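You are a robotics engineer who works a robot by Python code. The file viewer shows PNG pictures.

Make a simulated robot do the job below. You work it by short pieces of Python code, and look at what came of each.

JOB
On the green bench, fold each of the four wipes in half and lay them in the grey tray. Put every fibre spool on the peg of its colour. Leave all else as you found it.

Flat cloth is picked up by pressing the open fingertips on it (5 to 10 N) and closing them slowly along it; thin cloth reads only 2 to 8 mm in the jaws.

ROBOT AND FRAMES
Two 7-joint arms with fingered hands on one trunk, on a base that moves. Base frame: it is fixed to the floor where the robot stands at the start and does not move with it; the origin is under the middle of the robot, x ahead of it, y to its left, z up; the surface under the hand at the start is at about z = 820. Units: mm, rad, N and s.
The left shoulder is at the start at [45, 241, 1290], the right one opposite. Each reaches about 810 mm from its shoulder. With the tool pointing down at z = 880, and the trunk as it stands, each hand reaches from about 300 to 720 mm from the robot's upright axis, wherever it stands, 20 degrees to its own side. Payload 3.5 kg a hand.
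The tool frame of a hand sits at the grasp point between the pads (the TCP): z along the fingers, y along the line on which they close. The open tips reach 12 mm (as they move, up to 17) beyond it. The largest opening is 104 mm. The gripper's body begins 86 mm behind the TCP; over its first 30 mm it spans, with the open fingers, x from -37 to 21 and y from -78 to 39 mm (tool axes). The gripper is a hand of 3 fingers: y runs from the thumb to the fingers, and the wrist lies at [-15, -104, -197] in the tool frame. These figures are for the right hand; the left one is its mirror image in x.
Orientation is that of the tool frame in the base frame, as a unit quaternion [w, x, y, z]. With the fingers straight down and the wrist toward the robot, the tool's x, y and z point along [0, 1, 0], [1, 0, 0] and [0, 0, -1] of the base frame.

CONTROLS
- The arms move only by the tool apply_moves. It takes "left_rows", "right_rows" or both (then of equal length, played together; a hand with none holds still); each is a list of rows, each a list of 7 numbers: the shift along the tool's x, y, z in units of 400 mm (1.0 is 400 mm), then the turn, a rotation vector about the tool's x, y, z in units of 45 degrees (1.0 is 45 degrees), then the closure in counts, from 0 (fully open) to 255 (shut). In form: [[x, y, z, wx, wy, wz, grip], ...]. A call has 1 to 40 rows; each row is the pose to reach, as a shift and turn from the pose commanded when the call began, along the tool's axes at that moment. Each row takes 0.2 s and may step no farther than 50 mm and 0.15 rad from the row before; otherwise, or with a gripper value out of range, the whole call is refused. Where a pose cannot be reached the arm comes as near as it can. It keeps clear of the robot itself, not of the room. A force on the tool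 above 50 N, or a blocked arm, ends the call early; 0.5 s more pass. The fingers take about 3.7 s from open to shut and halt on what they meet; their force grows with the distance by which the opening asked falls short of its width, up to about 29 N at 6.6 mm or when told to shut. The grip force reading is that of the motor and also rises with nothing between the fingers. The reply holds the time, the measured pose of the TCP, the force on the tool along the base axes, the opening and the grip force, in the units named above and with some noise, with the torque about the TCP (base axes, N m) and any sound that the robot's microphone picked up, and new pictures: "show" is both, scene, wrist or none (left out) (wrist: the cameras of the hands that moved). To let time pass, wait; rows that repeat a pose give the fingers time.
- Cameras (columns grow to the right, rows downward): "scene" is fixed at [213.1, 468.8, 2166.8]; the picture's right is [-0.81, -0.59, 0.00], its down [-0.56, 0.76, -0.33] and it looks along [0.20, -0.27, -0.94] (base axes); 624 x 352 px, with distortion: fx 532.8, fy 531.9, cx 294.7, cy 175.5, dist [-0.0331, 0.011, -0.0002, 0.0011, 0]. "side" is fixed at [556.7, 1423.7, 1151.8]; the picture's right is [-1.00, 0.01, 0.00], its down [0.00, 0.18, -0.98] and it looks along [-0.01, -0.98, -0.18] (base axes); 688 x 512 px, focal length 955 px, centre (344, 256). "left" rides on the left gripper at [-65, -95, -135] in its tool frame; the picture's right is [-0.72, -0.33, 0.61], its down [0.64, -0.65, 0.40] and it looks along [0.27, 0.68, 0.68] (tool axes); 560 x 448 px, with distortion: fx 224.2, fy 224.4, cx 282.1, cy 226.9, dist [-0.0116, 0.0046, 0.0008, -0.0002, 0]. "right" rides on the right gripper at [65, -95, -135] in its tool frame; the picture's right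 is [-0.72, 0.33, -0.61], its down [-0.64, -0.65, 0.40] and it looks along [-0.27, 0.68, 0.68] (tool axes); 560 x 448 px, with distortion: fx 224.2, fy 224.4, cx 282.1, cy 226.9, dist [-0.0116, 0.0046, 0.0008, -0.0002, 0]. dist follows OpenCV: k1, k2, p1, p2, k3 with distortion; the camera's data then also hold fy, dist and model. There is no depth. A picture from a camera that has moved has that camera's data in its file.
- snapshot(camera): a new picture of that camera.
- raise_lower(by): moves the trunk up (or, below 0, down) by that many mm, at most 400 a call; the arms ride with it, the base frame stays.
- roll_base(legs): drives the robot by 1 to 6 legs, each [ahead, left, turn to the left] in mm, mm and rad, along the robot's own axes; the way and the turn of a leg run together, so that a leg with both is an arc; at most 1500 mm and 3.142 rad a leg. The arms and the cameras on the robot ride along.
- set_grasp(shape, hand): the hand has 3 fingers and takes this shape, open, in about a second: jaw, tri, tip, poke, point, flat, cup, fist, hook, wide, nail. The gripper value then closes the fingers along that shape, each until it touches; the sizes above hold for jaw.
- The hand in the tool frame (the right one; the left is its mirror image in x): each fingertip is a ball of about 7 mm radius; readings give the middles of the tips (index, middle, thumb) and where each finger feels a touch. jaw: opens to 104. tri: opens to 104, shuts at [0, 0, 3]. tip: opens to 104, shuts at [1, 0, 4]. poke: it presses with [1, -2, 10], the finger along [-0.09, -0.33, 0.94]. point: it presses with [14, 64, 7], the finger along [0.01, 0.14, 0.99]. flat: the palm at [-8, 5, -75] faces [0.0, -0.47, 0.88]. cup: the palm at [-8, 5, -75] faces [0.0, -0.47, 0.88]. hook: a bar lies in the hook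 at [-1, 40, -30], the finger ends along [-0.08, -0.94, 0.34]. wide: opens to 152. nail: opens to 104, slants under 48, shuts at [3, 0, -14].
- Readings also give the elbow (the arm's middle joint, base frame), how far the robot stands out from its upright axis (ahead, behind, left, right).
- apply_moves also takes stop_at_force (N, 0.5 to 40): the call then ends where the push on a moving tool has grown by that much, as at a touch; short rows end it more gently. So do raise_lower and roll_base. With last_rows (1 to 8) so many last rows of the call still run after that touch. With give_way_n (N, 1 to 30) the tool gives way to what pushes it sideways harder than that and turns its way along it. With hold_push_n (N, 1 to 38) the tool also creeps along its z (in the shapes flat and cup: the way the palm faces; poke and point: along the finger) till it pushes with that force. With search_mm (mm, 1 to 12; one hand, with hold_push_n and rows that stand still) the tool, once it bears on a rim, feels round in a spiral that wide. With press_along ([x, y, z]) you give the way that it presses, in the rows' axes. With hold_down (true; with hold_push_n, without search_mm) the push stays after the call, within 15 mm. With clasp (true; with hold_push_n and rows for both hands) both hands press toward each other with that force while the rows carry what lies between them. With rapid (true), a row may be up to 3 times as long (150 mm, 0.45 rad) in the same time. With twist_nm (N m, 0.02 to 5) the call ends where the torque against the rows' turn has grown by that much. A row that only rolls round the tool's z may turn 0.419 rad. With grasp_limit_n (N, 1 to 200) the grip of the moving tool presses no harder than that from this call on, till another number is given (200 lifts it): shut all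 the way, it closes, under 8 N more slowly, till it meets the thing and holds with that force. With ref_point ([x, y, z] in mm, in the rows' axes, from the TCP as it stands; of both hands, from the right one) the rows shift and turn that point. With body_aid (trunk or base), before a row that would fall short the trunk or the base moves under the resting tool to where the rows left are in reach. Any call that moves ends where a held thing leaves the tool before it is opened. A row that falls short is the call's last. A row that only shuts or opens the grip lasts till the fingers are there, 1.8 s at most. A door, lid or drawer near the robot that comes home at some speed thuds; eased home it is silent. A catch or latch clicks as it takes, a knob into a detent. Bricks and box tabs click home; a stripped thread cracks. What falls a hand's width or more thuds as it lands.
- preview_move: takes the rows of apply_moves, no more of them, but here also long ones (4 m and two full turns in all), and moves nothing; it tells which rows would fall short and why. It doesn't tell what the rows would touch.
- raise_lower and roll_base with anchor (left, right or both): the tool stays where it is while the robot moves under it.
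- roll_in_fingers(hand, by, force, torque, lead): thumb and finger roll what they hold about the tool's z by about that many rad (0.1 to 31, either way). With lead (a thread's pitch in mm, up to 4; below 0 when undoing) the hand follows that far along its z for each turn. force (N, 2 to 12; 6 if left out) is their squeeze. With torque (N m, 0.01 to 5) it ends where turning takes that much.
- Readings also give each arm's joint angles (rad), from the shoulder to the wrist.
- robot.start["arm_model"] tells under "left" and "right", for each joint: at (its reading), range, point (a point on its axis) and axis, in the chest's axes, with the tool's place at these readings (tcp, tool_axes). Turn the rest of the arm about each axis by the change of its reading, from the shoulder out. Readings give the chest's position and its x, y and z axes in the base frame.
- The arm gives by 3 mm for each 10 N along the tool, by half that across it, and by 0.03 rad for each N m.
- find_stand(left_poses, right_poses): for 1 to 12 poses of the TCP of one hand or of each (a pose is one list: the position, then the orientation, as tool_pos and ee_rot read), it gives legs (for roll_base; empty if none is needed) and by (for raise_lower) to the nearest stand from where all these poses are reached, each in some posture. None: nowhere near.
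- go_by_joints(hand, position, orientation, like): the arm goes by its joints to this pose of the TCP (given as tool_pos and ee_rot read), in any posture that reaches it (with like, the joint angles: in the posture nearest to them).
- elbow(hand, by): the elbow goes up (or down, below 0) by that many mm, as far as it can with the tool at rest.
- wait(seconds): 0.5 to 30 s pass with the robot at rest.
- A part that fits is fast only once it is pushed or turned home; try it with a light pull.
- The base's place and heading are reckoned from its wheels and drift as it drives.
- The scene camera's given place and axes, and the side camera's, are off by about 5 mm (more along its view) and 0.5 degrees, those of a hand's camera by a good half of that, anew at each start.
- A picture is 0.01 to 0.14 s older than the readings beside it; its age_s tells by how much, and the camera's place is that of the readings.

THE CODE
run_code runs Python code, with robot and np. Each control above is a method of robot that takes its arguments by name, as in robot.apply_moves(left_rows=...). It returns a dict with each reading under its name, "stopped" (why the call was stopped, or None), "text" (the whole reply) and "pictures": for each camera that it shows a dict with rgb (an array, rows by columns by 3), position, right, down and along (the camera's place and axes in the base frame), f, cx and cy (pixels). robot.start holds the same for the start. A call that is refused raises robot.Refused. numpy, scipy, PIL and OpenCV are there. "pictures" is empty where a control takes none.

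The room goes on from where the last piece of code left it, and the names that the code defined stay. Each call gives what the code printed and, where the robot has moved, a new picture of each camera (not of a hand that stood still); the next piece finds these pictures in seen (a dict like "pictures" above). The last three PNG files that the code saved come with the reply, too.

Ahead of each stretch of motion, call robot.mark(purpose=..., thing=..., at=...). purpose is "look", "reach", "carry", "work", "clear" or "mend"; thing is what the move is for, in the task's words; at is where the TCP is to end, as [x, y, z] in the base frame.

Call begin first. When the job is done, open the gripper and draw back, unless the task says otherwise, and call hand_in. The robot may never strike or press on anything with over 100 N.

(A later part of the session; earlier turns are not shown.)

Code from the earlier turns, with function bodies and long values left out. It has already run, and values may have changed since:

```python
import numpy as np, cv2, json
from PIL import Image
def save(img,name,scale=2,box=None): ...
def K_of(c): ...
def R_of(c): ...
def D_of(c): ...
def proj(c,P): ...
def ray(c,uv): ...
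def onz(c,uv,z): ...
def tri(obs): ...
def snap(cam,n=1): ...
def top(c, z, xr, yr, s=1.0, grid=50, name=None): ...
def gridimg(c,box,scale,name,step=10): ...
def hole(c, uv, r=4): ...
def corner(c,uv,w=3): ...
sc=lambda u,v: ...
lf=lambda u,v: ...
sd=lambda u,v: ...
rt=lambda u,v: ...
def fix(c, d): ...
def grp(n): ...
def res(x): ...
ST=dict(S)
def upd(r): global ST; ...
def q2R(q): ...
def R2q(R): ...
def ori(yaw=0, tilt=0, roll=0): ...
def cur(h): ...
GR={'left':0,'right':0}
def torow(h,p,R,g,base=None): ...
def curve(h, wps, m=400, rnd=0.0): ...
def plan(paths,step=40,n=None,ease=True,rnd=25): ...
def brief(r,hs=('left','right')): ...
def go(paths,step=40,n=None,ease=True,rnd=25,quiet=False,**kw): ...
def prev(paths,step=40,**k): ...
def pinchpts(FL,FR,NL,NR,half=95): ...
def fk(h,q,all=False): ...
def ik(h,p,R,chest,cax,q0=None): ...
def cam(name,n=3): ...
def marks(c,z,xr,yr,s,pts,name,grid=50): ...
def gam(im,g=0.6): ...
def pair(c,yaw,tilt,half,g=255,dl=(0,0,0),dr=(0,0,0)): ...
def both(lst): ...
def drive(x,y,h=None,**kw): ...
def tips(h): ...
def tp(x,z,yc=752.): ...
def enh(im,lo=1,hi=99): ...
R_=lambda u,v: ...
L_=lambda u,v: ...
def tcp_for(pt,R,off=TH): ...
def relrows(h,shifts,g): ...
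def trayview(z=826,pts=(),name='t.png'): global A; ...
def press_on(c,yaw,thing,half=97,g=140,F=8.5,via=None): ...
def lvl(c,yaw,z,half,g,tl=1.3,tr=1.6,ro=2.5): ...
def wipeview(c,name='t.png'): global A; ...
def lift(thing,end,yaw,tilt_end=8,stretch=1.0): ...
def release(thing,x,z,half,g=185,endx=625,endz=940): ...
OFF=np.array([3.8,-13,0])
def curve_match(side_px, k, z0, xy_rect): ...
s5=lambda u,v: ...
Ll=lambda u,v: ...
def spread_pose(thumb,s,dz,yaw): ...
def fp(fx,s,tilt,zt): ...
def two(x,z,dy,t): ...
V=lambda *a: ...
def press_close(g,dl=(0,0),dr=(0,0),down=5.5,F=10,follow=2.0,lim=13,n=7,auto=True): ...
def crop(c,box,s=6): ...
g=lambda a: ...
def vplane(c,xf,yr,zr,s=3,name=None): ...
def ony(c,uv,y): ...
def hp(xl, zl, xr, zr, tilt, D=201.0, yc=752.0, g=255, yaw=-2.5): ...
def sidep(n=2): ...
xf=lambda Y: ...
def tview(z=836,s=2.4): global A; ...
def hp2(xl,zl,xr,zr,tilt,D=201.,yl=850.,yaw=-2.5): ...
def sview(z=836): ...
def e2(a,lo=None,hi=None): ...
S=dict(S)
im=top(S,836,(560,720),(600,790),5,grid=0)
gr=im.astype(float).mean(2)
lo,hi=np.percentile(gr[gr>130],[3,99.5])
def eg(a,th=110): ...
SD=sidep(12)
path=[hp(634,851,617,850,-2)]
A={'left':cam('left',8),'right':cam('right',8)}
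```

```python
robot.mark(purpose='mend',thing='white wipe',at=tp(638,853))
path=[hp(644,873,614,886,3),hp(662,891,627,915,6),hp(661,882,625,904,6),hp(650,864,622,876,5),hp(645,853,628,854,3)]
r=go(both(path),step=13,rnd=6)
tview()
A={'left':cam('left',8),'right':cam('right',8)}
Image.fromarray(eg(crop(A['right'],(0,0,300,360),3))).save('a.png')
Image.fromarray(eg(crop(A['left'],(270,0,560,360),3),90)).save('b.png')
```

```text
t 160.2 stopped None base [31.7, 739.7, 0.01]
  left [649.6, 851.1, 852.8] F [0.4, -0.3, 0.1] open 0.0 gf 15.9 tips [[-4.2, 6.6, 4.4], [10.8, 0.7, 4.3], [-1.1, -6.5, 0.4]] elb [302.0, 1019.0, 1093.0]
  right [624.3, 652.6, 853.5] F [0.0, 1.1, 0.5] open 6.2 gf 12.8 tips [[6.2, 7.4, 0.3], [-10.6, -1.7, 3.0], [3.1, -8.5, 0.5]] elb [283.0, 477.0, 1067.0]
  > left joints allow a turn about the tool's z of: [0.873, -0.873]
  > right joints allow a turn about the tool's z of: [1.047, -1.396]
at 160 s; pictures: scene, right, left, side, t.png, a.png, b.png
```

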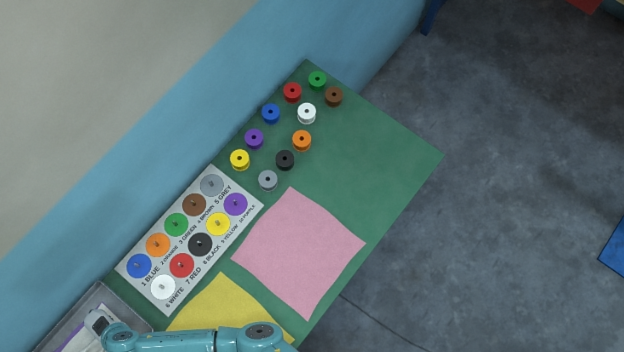

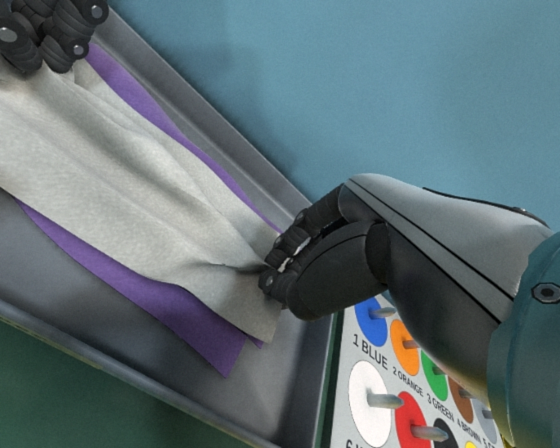

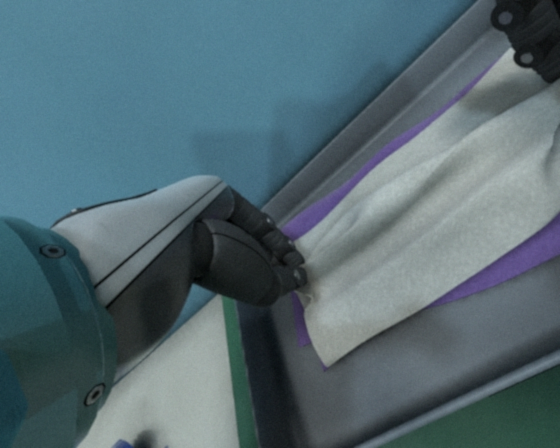

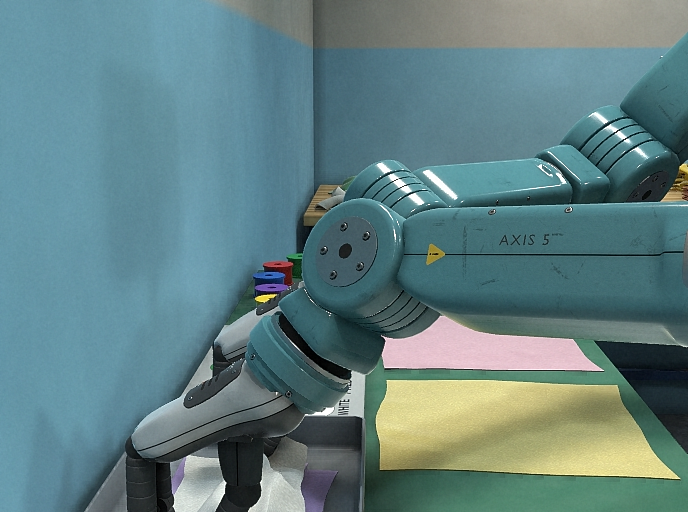

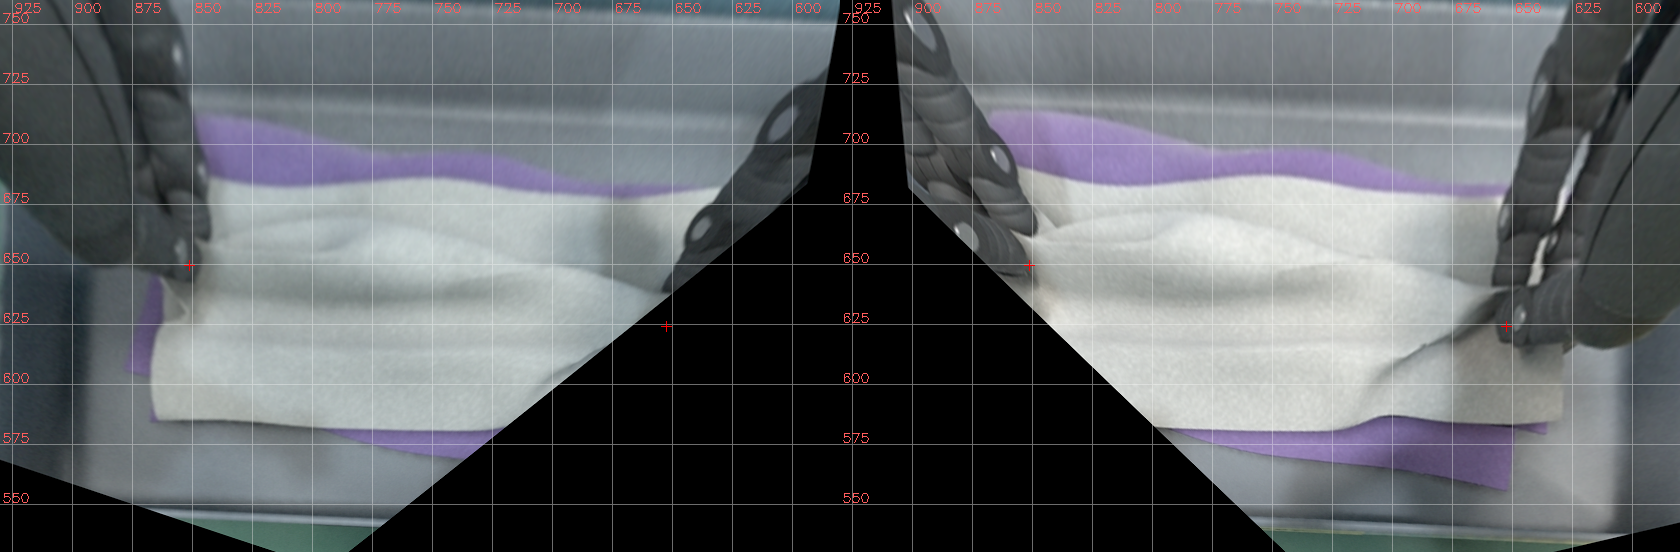

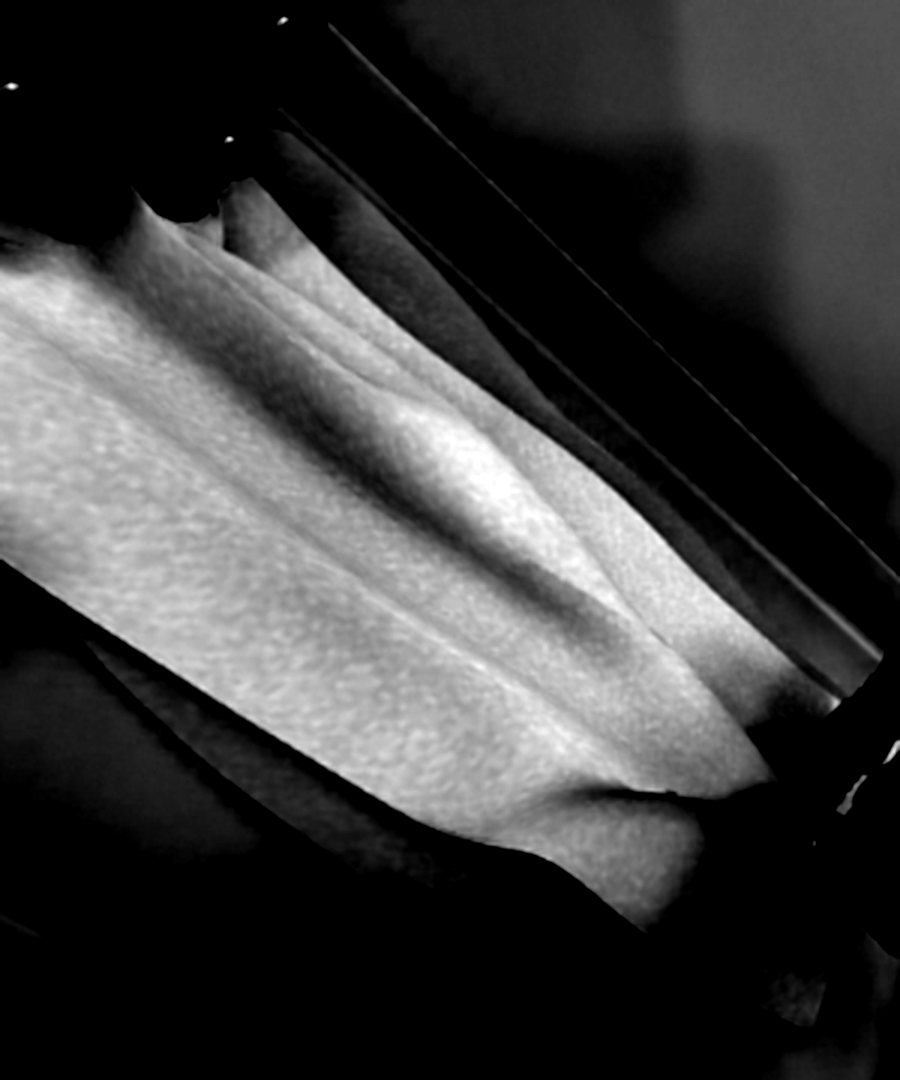

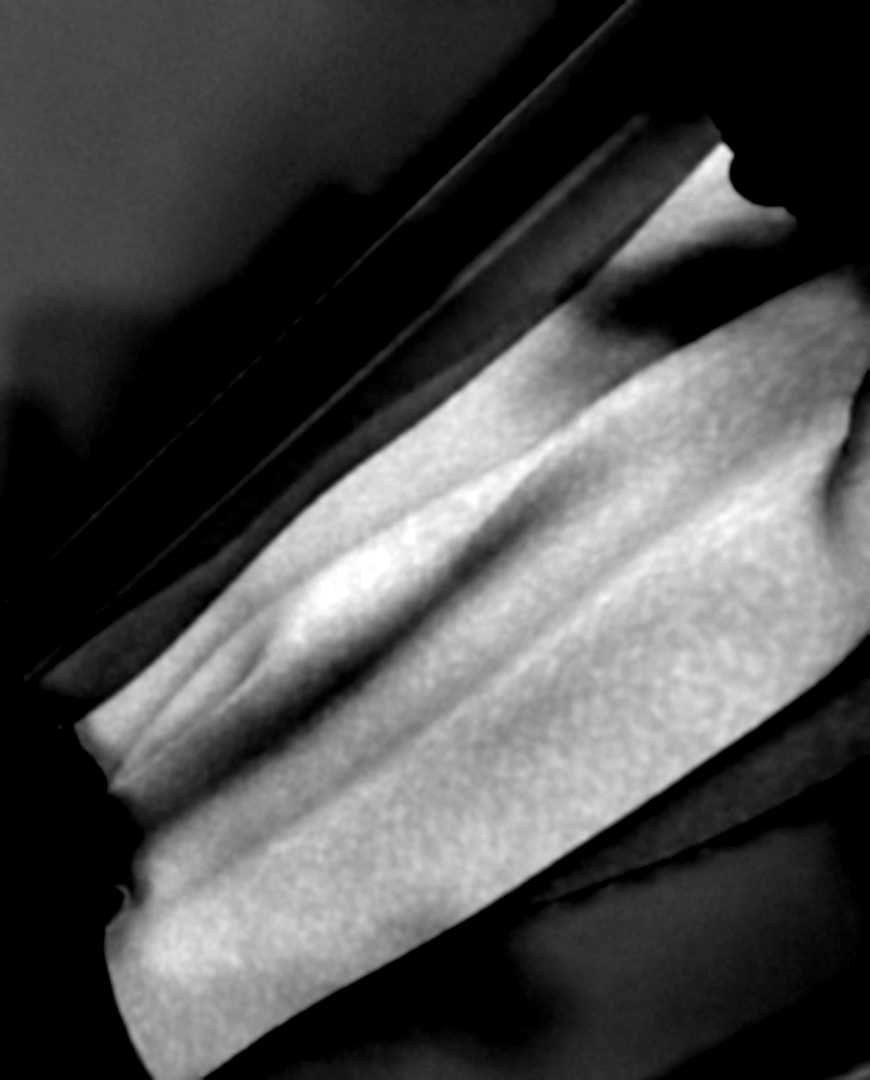

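```python
robot.mark(purpose='mend',thing='white wipe',at=tp(563,867,788))
path=[hp(658,960,648,945,8),hp(665,1050,662,1020,12),hp(600,1078,600,1045,12,yc=762),hp(480,1075,480,1042,10,yc=782),
      hp(412,1035,412,1005,6,yc=784),hp(418,1010,418,983,6,yc=784),hp(480,975,480,945,8,yc=784),hp(566,966,566,936,10,yc=782),hp(570,915,564,900,10,yc=782),hp(574,869,553,867,10,yc=782)]
pr=prev(both(path),step=36,rnd=16)
```

```text
28 rows: every row is in reach
left fingertips at the last pose, as now bent (base frame): [[586.0, 880.0, 866.0], [579.0, 895.0, 865.0], [572.0, 884.0, 867.0]]
right fingertips at the last pose, as now bent (base frame): [[556.0, 691.0, 867.0], [547.0, 675.0, 864.0], [541.0, 689.0, 866.0]]
at 160 s; pictures: scene, side
```

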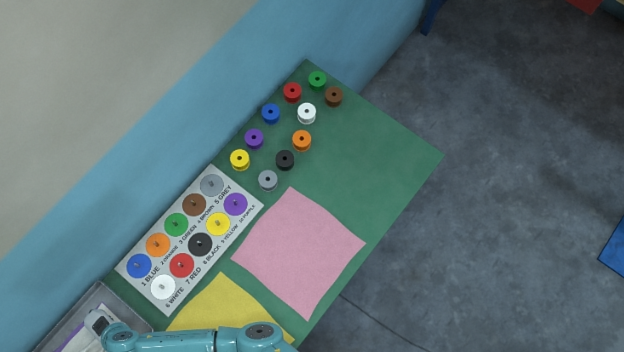

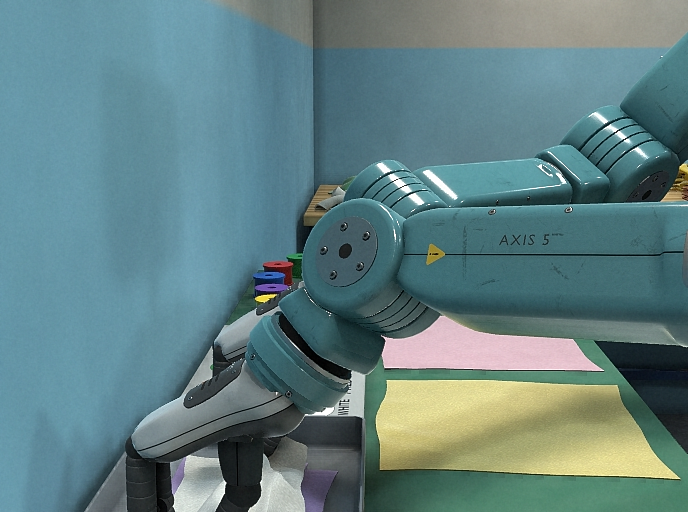

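```python
r=go(both(path[:8]),step=32,rnd=16)
SD=sidep(3); Image.fromarray(g(crop(SD,(200,250,600,512),4))).save('b.png')
A={'left':cam('left',2),'right':cam('right',2)}
Image.fromarray(g(np.hstack([A['left']['rgb'],A['right']['rgb']]))).resize((1680,672),Image.LANCZOS).save('a.png')
```

```text
t 166.3 stopped None base [31.7, 739.7, 0.01]
  left [570.4, 884.7, 966.1] F [-0.3, 0.1, -0.1] open 0.0 gf 16.1 tips [[-5.6, 6.9, 3.6], [10.8, 0.7, 4.3], [-0.3, -5.6, 2.2]] elb [260.0, 1119.0, 1094.0]
  right [561.6, 685.7, 935.9] F [-0.7, 0.7, 0.0] open 6.2 gf 12.8 tips [[6.2, 7.4, 0.3], [-10.6, -1.7, 3.0], [3.1, -8.5, 0.5]] elb [268.0, 452.0, 1058.0]
  > left joints allow a turn about the tool's z of: [2.793, -1.745]
  > right joints allow a turn about the tool's z of: [1.92, -2.618]
at 167 s; pictures: scene, right, left, side, b.png, a.png
```

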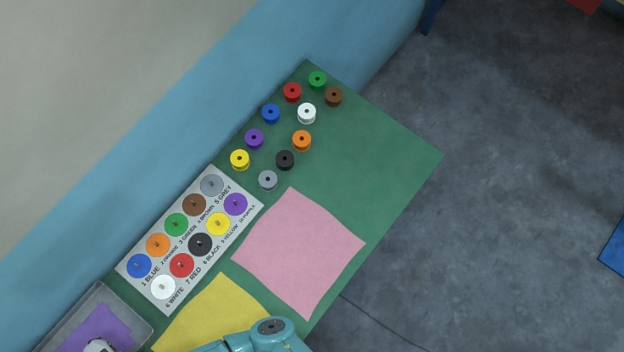

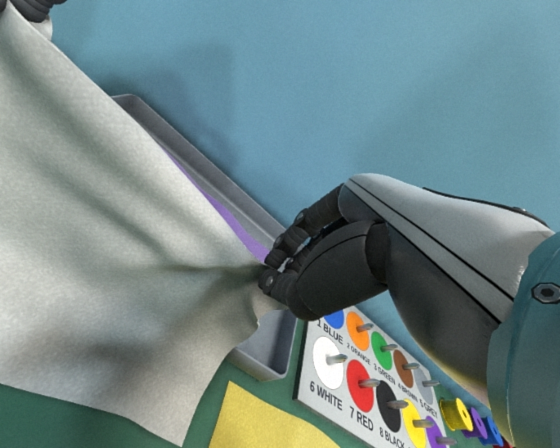

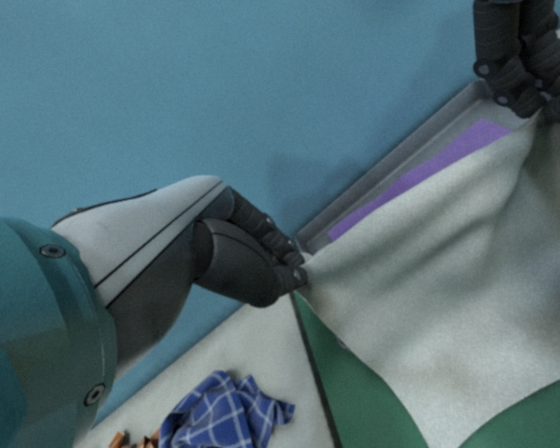

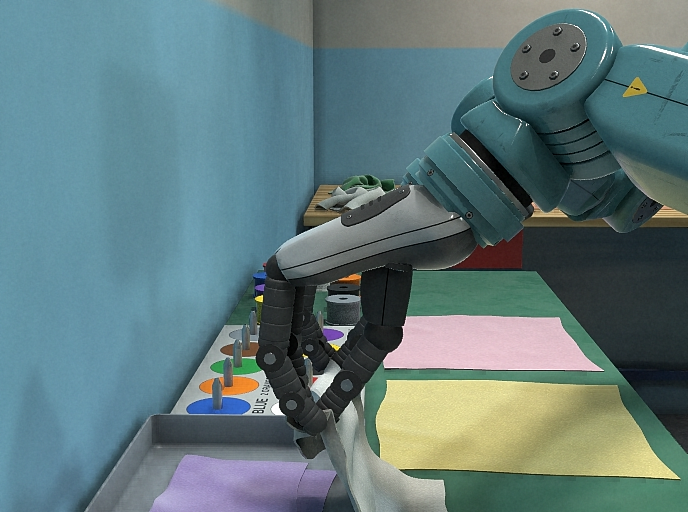

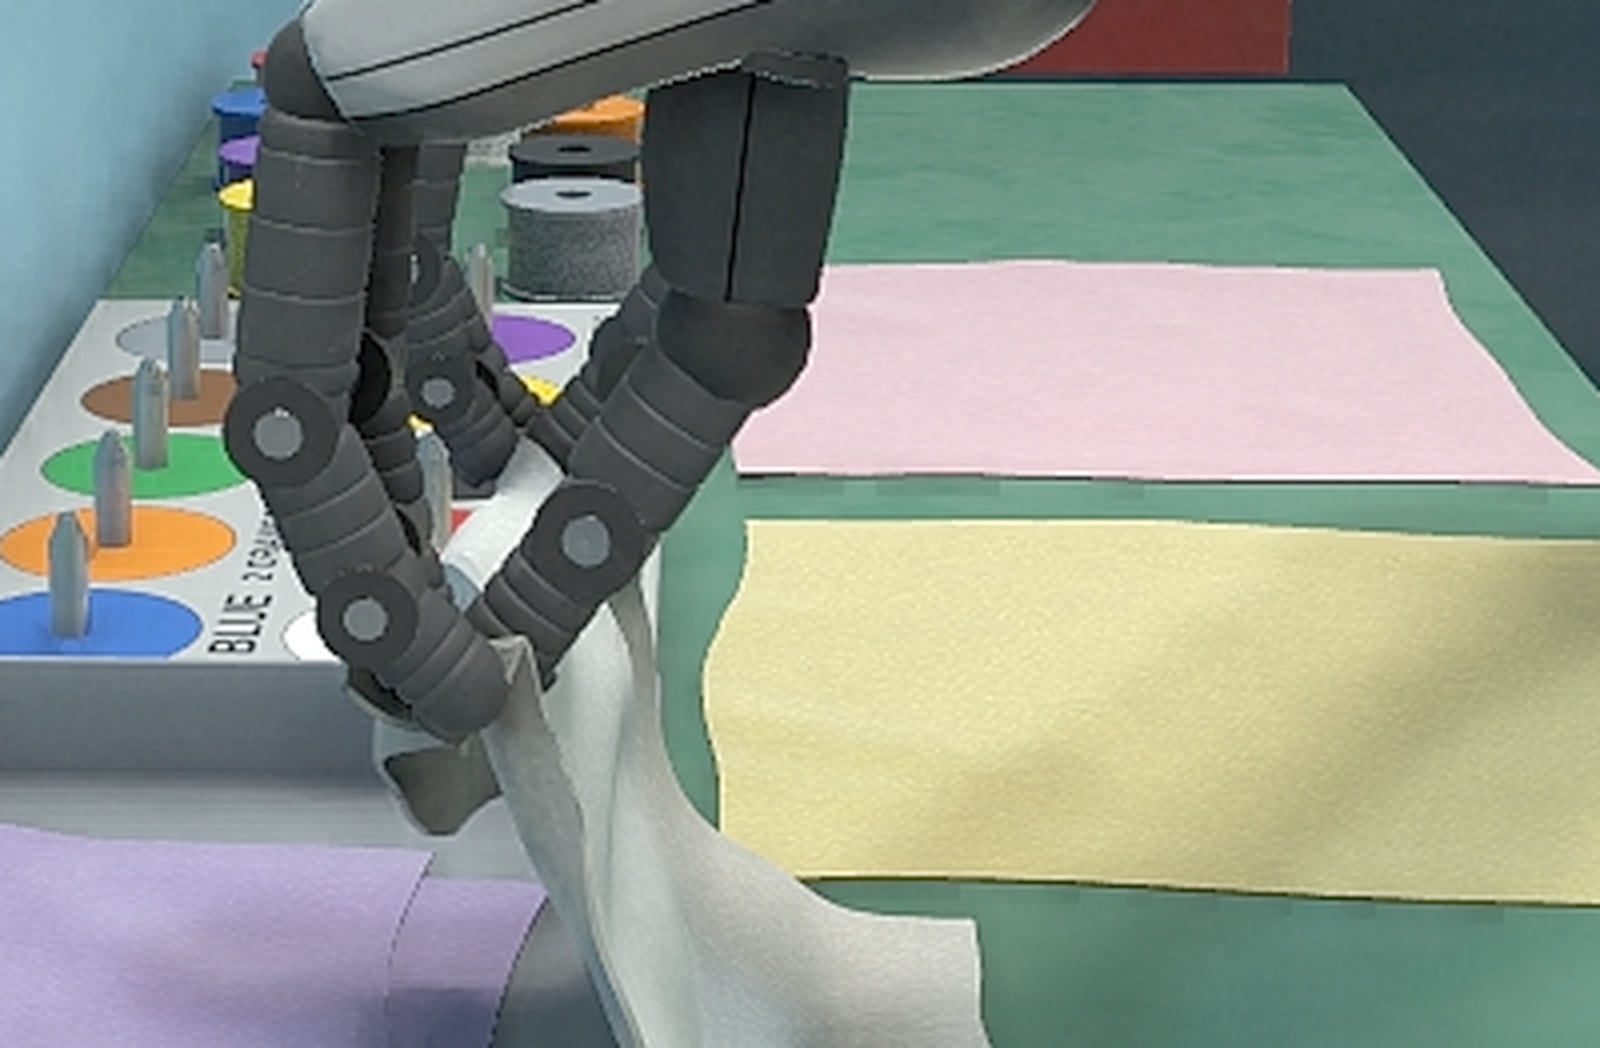

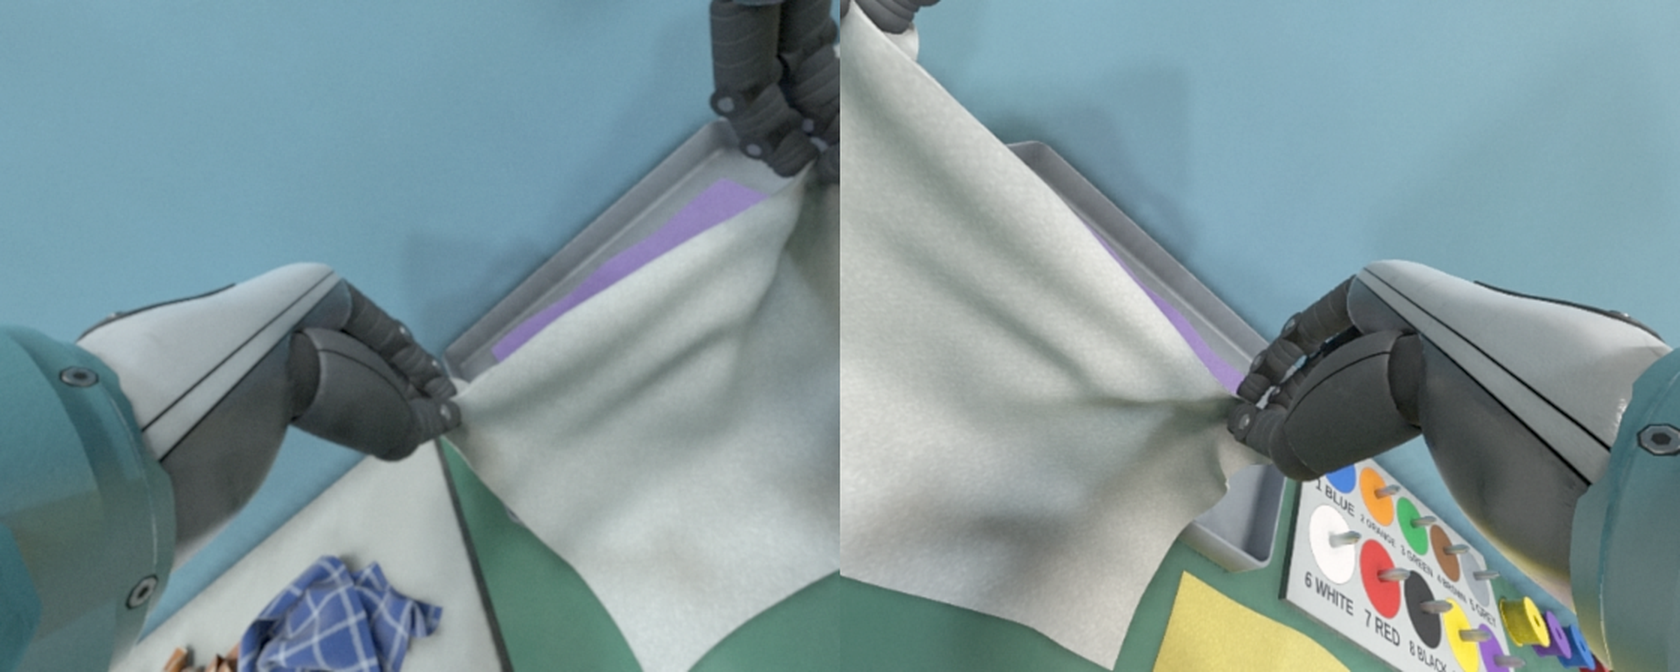

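```python
print(onz(A['right'],(182,446),823),onz(A['right'],(0,383),823),onz(A['left'],(560,382),823),onz(A['left'],(458,447),823),onz(A['left'],(427,447),823))
r=go(both([hp(572,915,568,900,10,yc=782),hp(574,869,556,868,10,yc=782)]),step=20,rnd=10)
robot.mark(purpose='mend',thing='white wipe',at=[470.,790.,890.])
G4=205
def sg(w,gv): return ((w[0][0],w[0][1],gv),(w[1][0],w[1][1],gv))
GR.update(left=G4,right=G4)
rr,_=plan(both([sg(hp(570,895,553,893,9,yc=782),G4),sg(hp(520,915,510,912,7,yc=783),G4),sg(hp(478,890,478,890,7,D=206,yc=783),G4)]),step=25,rnd=14)
rows=[[0,0,0,0,0,0,G4]]
r=upd(robot.apply_moves(left_rows=rows+rr['left_rows'],right_rows=rows+rr['right_rows'])); brief(r)
wipeview((480,785))
Image.fromarray(g(np.hstack([A['left']['rgb'],A['right']['rgb']]))).resize((1680,672),Image.LANCZOS).save('a.png')
```

```text
[[470.07421868 657.32169677 823.        ]] [[468.95943655 779.12899512 823.        ]] [[467.46563282 798.20289372 823.        ]] [[461.55706376 880.99299421 823.        ]] [[468.26882012 901.6820925  823.        ]]
t 168.6 stopped None base [31.7, 739.7, 0.01]
  left [578.4, 884.4, 869.1] F [-0.2, 0.6, 0.1] open 0.0 gf 16.0 tips [[-5.6, 6.9, 3.6], [10.8, 0.7, 4.3], [-0.3, -5.6, 2.2]] elb [244.0, 1101.0, 1068.0]
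  right [552.1, 685.8, 868.3] F [0.2, 0.7, 0.7] open 6.2 gf 13.7 tips [[6.2, 7.4, 0.3], [-10.6, -1.7, 3.0], [3.1, -8.5, 0.5]] elb [247.0, 451.0, 1042.0]
  > left joints allow a turn about the tool's z of: [0.873, -2.094]
  > right joints allow a turn about the tool's z of: [1.222, -2.443]
t 171.5 stopped None base [31.7, 739.7, 0.01]
  left [482.3, 893.0, 889.5] F [0.1, 0.5, -0.2] open 19.9 gf 0.1 tips [[-6.4, 17.3, 3.6], [11.4, 18.4, 3.3], [-0.2, -17.5, 2.7]] elb [199.0, 1145.0, 1067.0]
  right [473.5, 686.9, 890.3] F [0.1, 0.4, 0.5] open 20.2 gf 0.0 tips [[5.4, 17.5, 4.1], [-11.2, 16.7, 3.6], [-0.5, -18.1, 2.8]] elb [217.0, 432.0, 1028.0]
  > left joints allow a turn about the tool's z of: [4.014, -1.396]
  > right joints allow a turn about the tool's z of: [1.047, -4.189]
at 171 s; pictures: scene, right, left, side, t.png, a.png
```

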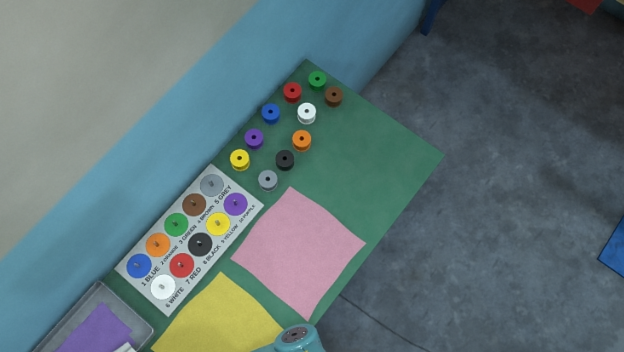

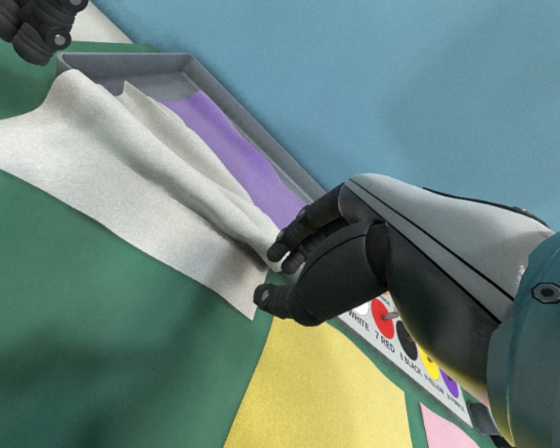

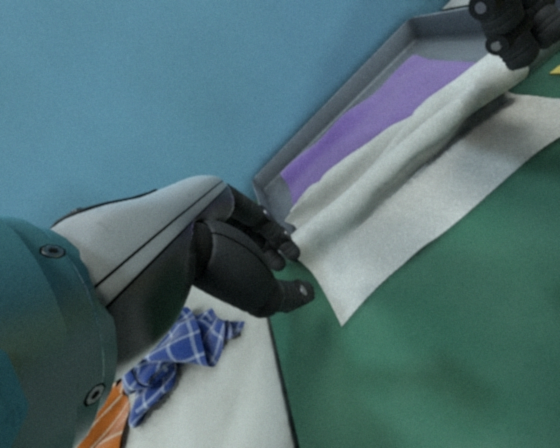

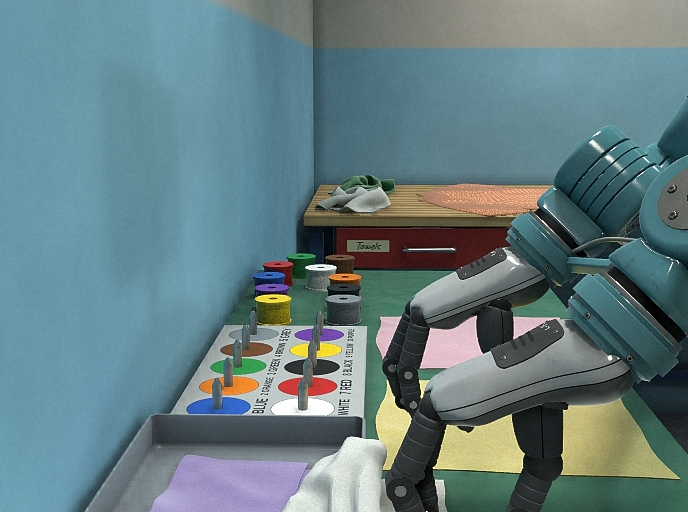

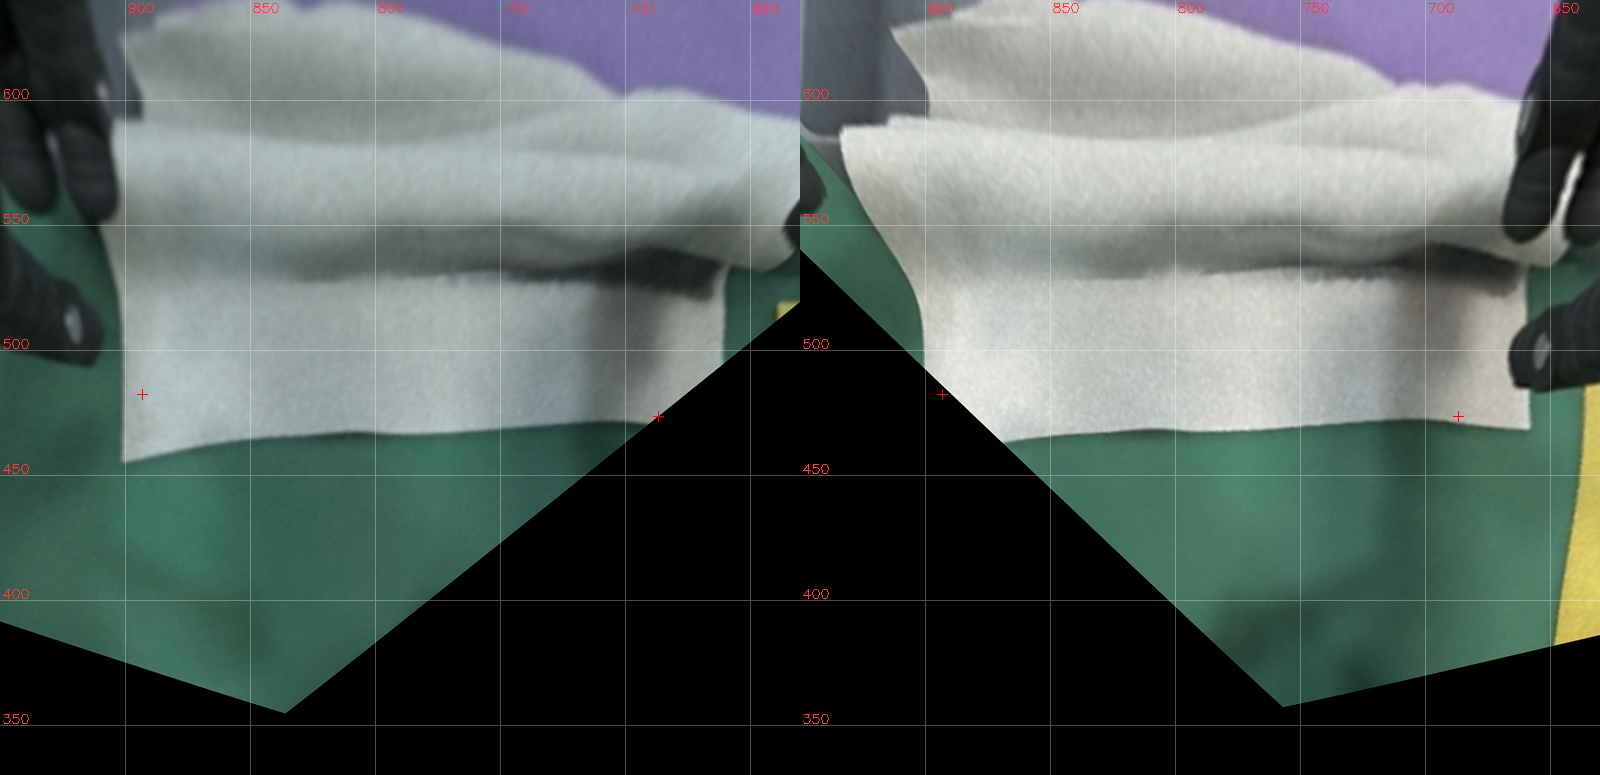

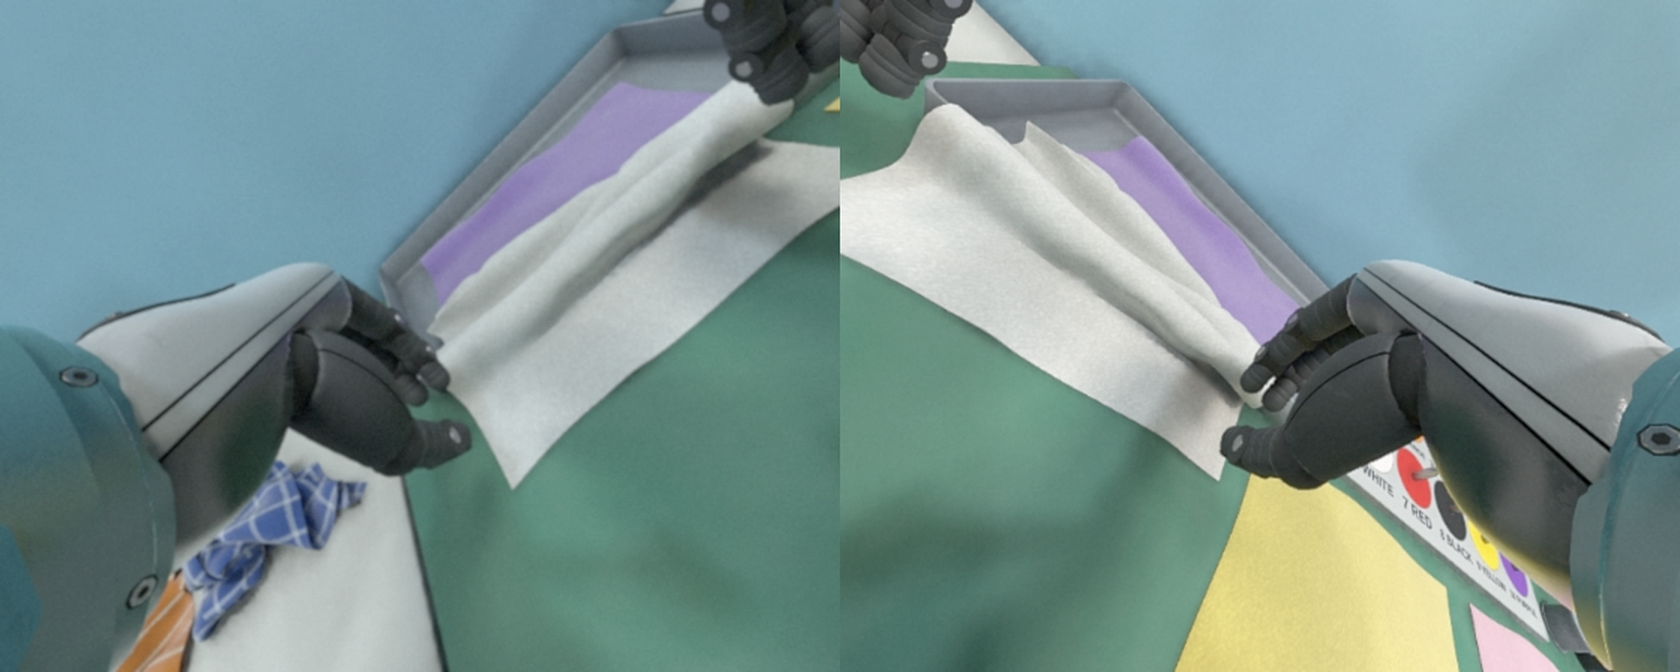

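```python
G5=232
def thumbpose(x,y,z,tilt=14,yaw=-2.5,gv=G5):
    R=ori(yaw,tilt); off=R.apply([0,-12,3]); return (np.array([x,y,z])-off,R,gv)
Ls,Rs=np.array([474.,879.]),np.array([485.,682.])
dL,dR=np.array([-165.,20.]),np.array([-187.,19.])
a={'left':[thumbpose(*Ls,860),thumbpose(*Ls,834.5)],'right':[thumbpose(*Rs,860),thumbpose(*Rs,834.5)]}
e={'left':a['left']+[thumbpose(*(Ls+dL),829.5)],'right':a['right']+[thumbpose(*(Rs+dR),829.5)]}
prev(e,step=30)
```

```text
12 rows: right hand would fall short: row 10, 11, 12 (row 10: the arm would meet the robot's body; short by 3.0 mm and 0.0 rad; the last pose is in reach with the trunk moved by 50.0 mm; with body_aid the robot looks for a place from which the rows are in reach)
left fingertips at the last pose, as now bent (base frame): [[337.0, 892.0, 836.0], [339.0, 909.0, 837.0], [304.0, 900.0, 828.0]]
right fingertips at the last pose, as now bent (base frame): [[327.0, 706.0, 836.0], [326.0, 689.0, 836.0], [292.0, 702.0, 828.0]]
at 171 s; pictures: scene, side
```

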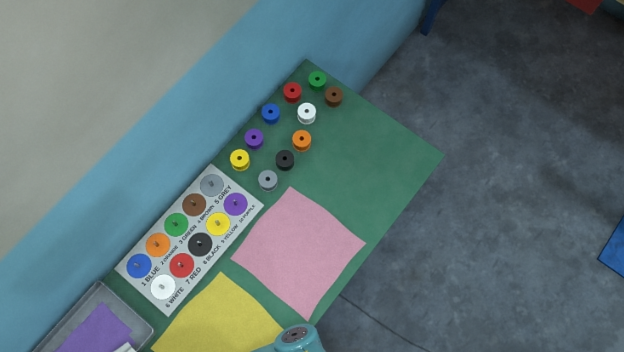

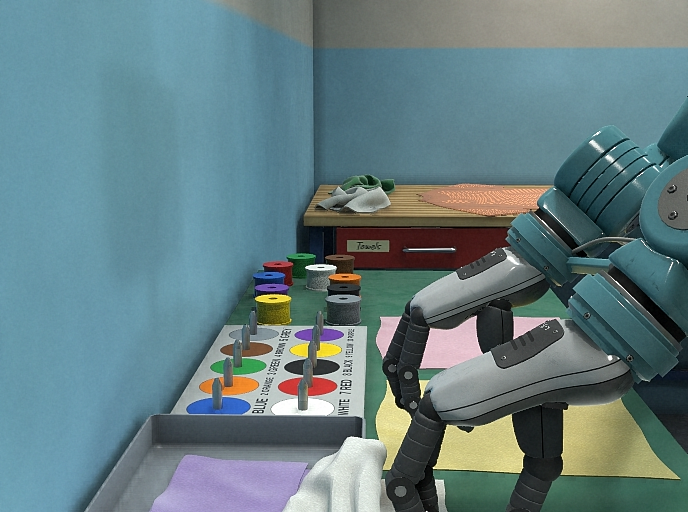

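```python
dL,dR=np.array([-158.,20.]),np.array([-180.,19.])
e={'left':a['left']+[thumbpose(*(Ls+dL),829.5,6)],'right':a['right']+[thumbpose(*(Rs+dR),829.5,6)]}
pr=prev(e,step=30)
if 'every row' in pr['text']:
    robot.mark(purpose='mend',thing='white wipe',at=[321.,800.,835.])
    r=go(a,step=25,rnd=10)
    r=upd(robot.apply_moves(left_rows=relrows('left',[(0,0,-z) for z in (3.5,5,5)],G5),right_rows=relrows('right',[(0,0,-z) for z in (3.5,5,5)],G5),hold_push_n=4)); brief(r)
    print(tips('left').round(1),tips('right').round(1))
    wipeview((480,785))
```

```text
12 rows: right hand would fall short: row 12 (row 12: the arm would meet the robot's body; short by 10.0 mm and 0.0 rad; the last pose is in reach with the trunk moved by 50.0 mm; with body_aid the robot looks for a place from which the rows are in reach)
left fingertips at the last pose, as now bent (base frame): [[345.0, 892.0, 832.0], [347.0, 909.0, 833.0], [310.0, 900.0, 829.0]]
right fingertips at the last pose, as now bent (base frame): [[334.0, 706.0, 832.0], [333.0, 689.0, 832.0], [299.0, 702.0, 829.0]]
at 171 s; pictures: scene, side
```

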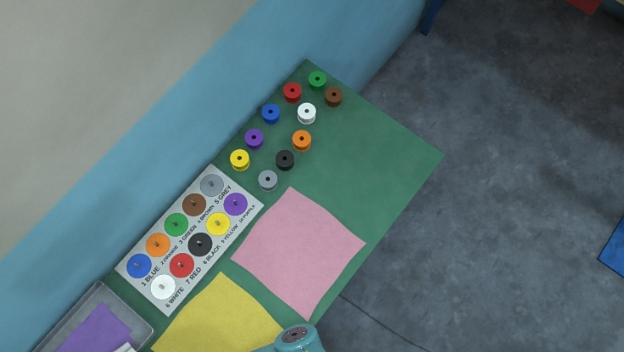

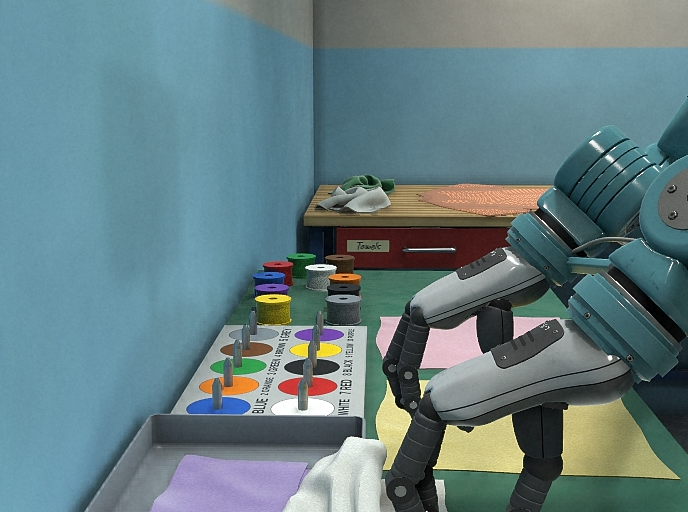

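```python
dL,dR=np.array([-145.,20.]),np.array([-166.,18.])
e={'left':a['left']+[thumbpose(*(Ls+dL),829.5,7)],'right':a['right']+[thumbpose(*(Rs+dR),829.5,7)]}
pr=prev(e,step=30)
if 'every row' in pr['text']:
    robot.mark(purpose='mend',thing='white wipe',at=[335.,800.,835.])
    r=go(a,step=25,rnd=10,quiet=True)
    r=upd(robot.apply_moves(left_rows=relrows('left',[(0,0,-z) for z in (3.5,5,5)],G5),right_rows=relrows('right',[(0,0,-z) for z in (3.5,5,5)],G5),hold_push_n=4)); brief(r)
    print(tips('left').round(1),tips('right').round(1))
    ok=all(ST[h+'_contact_force'][2]>2.5 for h in('left','right'))
    if ok:
        zl,zr=tips('left')[2][2],tips('right')[2][2]
        tl,tr=tips('left')[2],tips('right')[2]
        pl,Rl=cur('left'); pr_,Rr=cur('right')
        def endp(h,d):
            p,R=cur(h); t=np.array(ST[h+'_fingertips'][2]); R2=ori(-2.5,7); return (p+R.apply(t)+[d[0],d[1],0]-R2.apply(t),R2,G5)
        r=go({'left':[endp('left',dL)],'right':[endp('right',dR)]},step=17,hold_push_n=4)
    wipeview((430,795))
    Image.fromarray(g(np.hstack([A['left']['rgb'],A['right']['rgb']]))).resize((1680,672),Image.LANCZOS).save('a.png')
```

```text
11 rows: every row is in reach
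left fingertips at the last pose, as now bent (base frame): [[358.0, 892.0, 832.0], [360.0, 909.0, 833.0], [323.0, 899.0, 829.0]]
right fingertips at the last pose, as now bent (base frame): [[348.0, 705.0, 832.0], [347.0, 688.0, 832.0], [313.0, 701.0, 829.0]]
t 174.0 stopped None base [31.7, 739.7, 0.01]
  left [485.3, 878.8, 834.9] F [-2.0, 1.1, 7.2] open 10.4 gf 0.0 tips [[-6.0, 10.8, 3.5], [11.0, 11.9, 3.9], [-0.2, -12.3, 2.1]] elb [175.0, 1125.0, 1042.0]
  right [495.5, 682.0, 835.8] F [-1.3, 0.4, 5.7] open 8.6 gf 0.0 tips [[5.7, 12.0, 4.6], [-10.9, 11.1, 4.1], [-0.5, -12.5, 1.6]] elb [202.0, 435.0, 1020.0]
  > left joints allow a turn about the tool's z of: [1.222, -1.571]
  > right joints allow a turn about the tool's z of: [1.047, -1.396]
[[496.4 872.3 834.1]
 [498.2 889.3 834. ]
 [473.9 879.1 829.9]] [[508.5 687.1 834.2]
 [506.8 670.6 834.5]
 [483.7 682.  831.2]]
t 177.3 stopped None base [31.7, 739.7, 0.01]
  left [346.2, 898.1, 835.3] F [6.2, -0.7, 10.3] open 10.4 gf 0.1 tips [[-6.0, 10.8, 3.5], [11.0, 11.9, 3.9], [0.0, -16.6, 4.1]] elb [95.0, 1169.0, 1053.0]
  right [336.7, 700.5, 836.1] F [8.5, -0.2, 12.8] open 9.7 gf 0.0 tips [[5.7, 12.0, 4.6], [-10.9, 11.1, 4.1], [-1.5, -17.2, 3.7]] elb [113.0, 427.0, 997.0]
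  > left joints allow a turn about the tool's z of: [1.571, -1.571]
  > right joints allow a turn about the tool's z of: [0.524, -5.585]
at 178 s; pictures: scene, right, left, side, t.png, a.png
```

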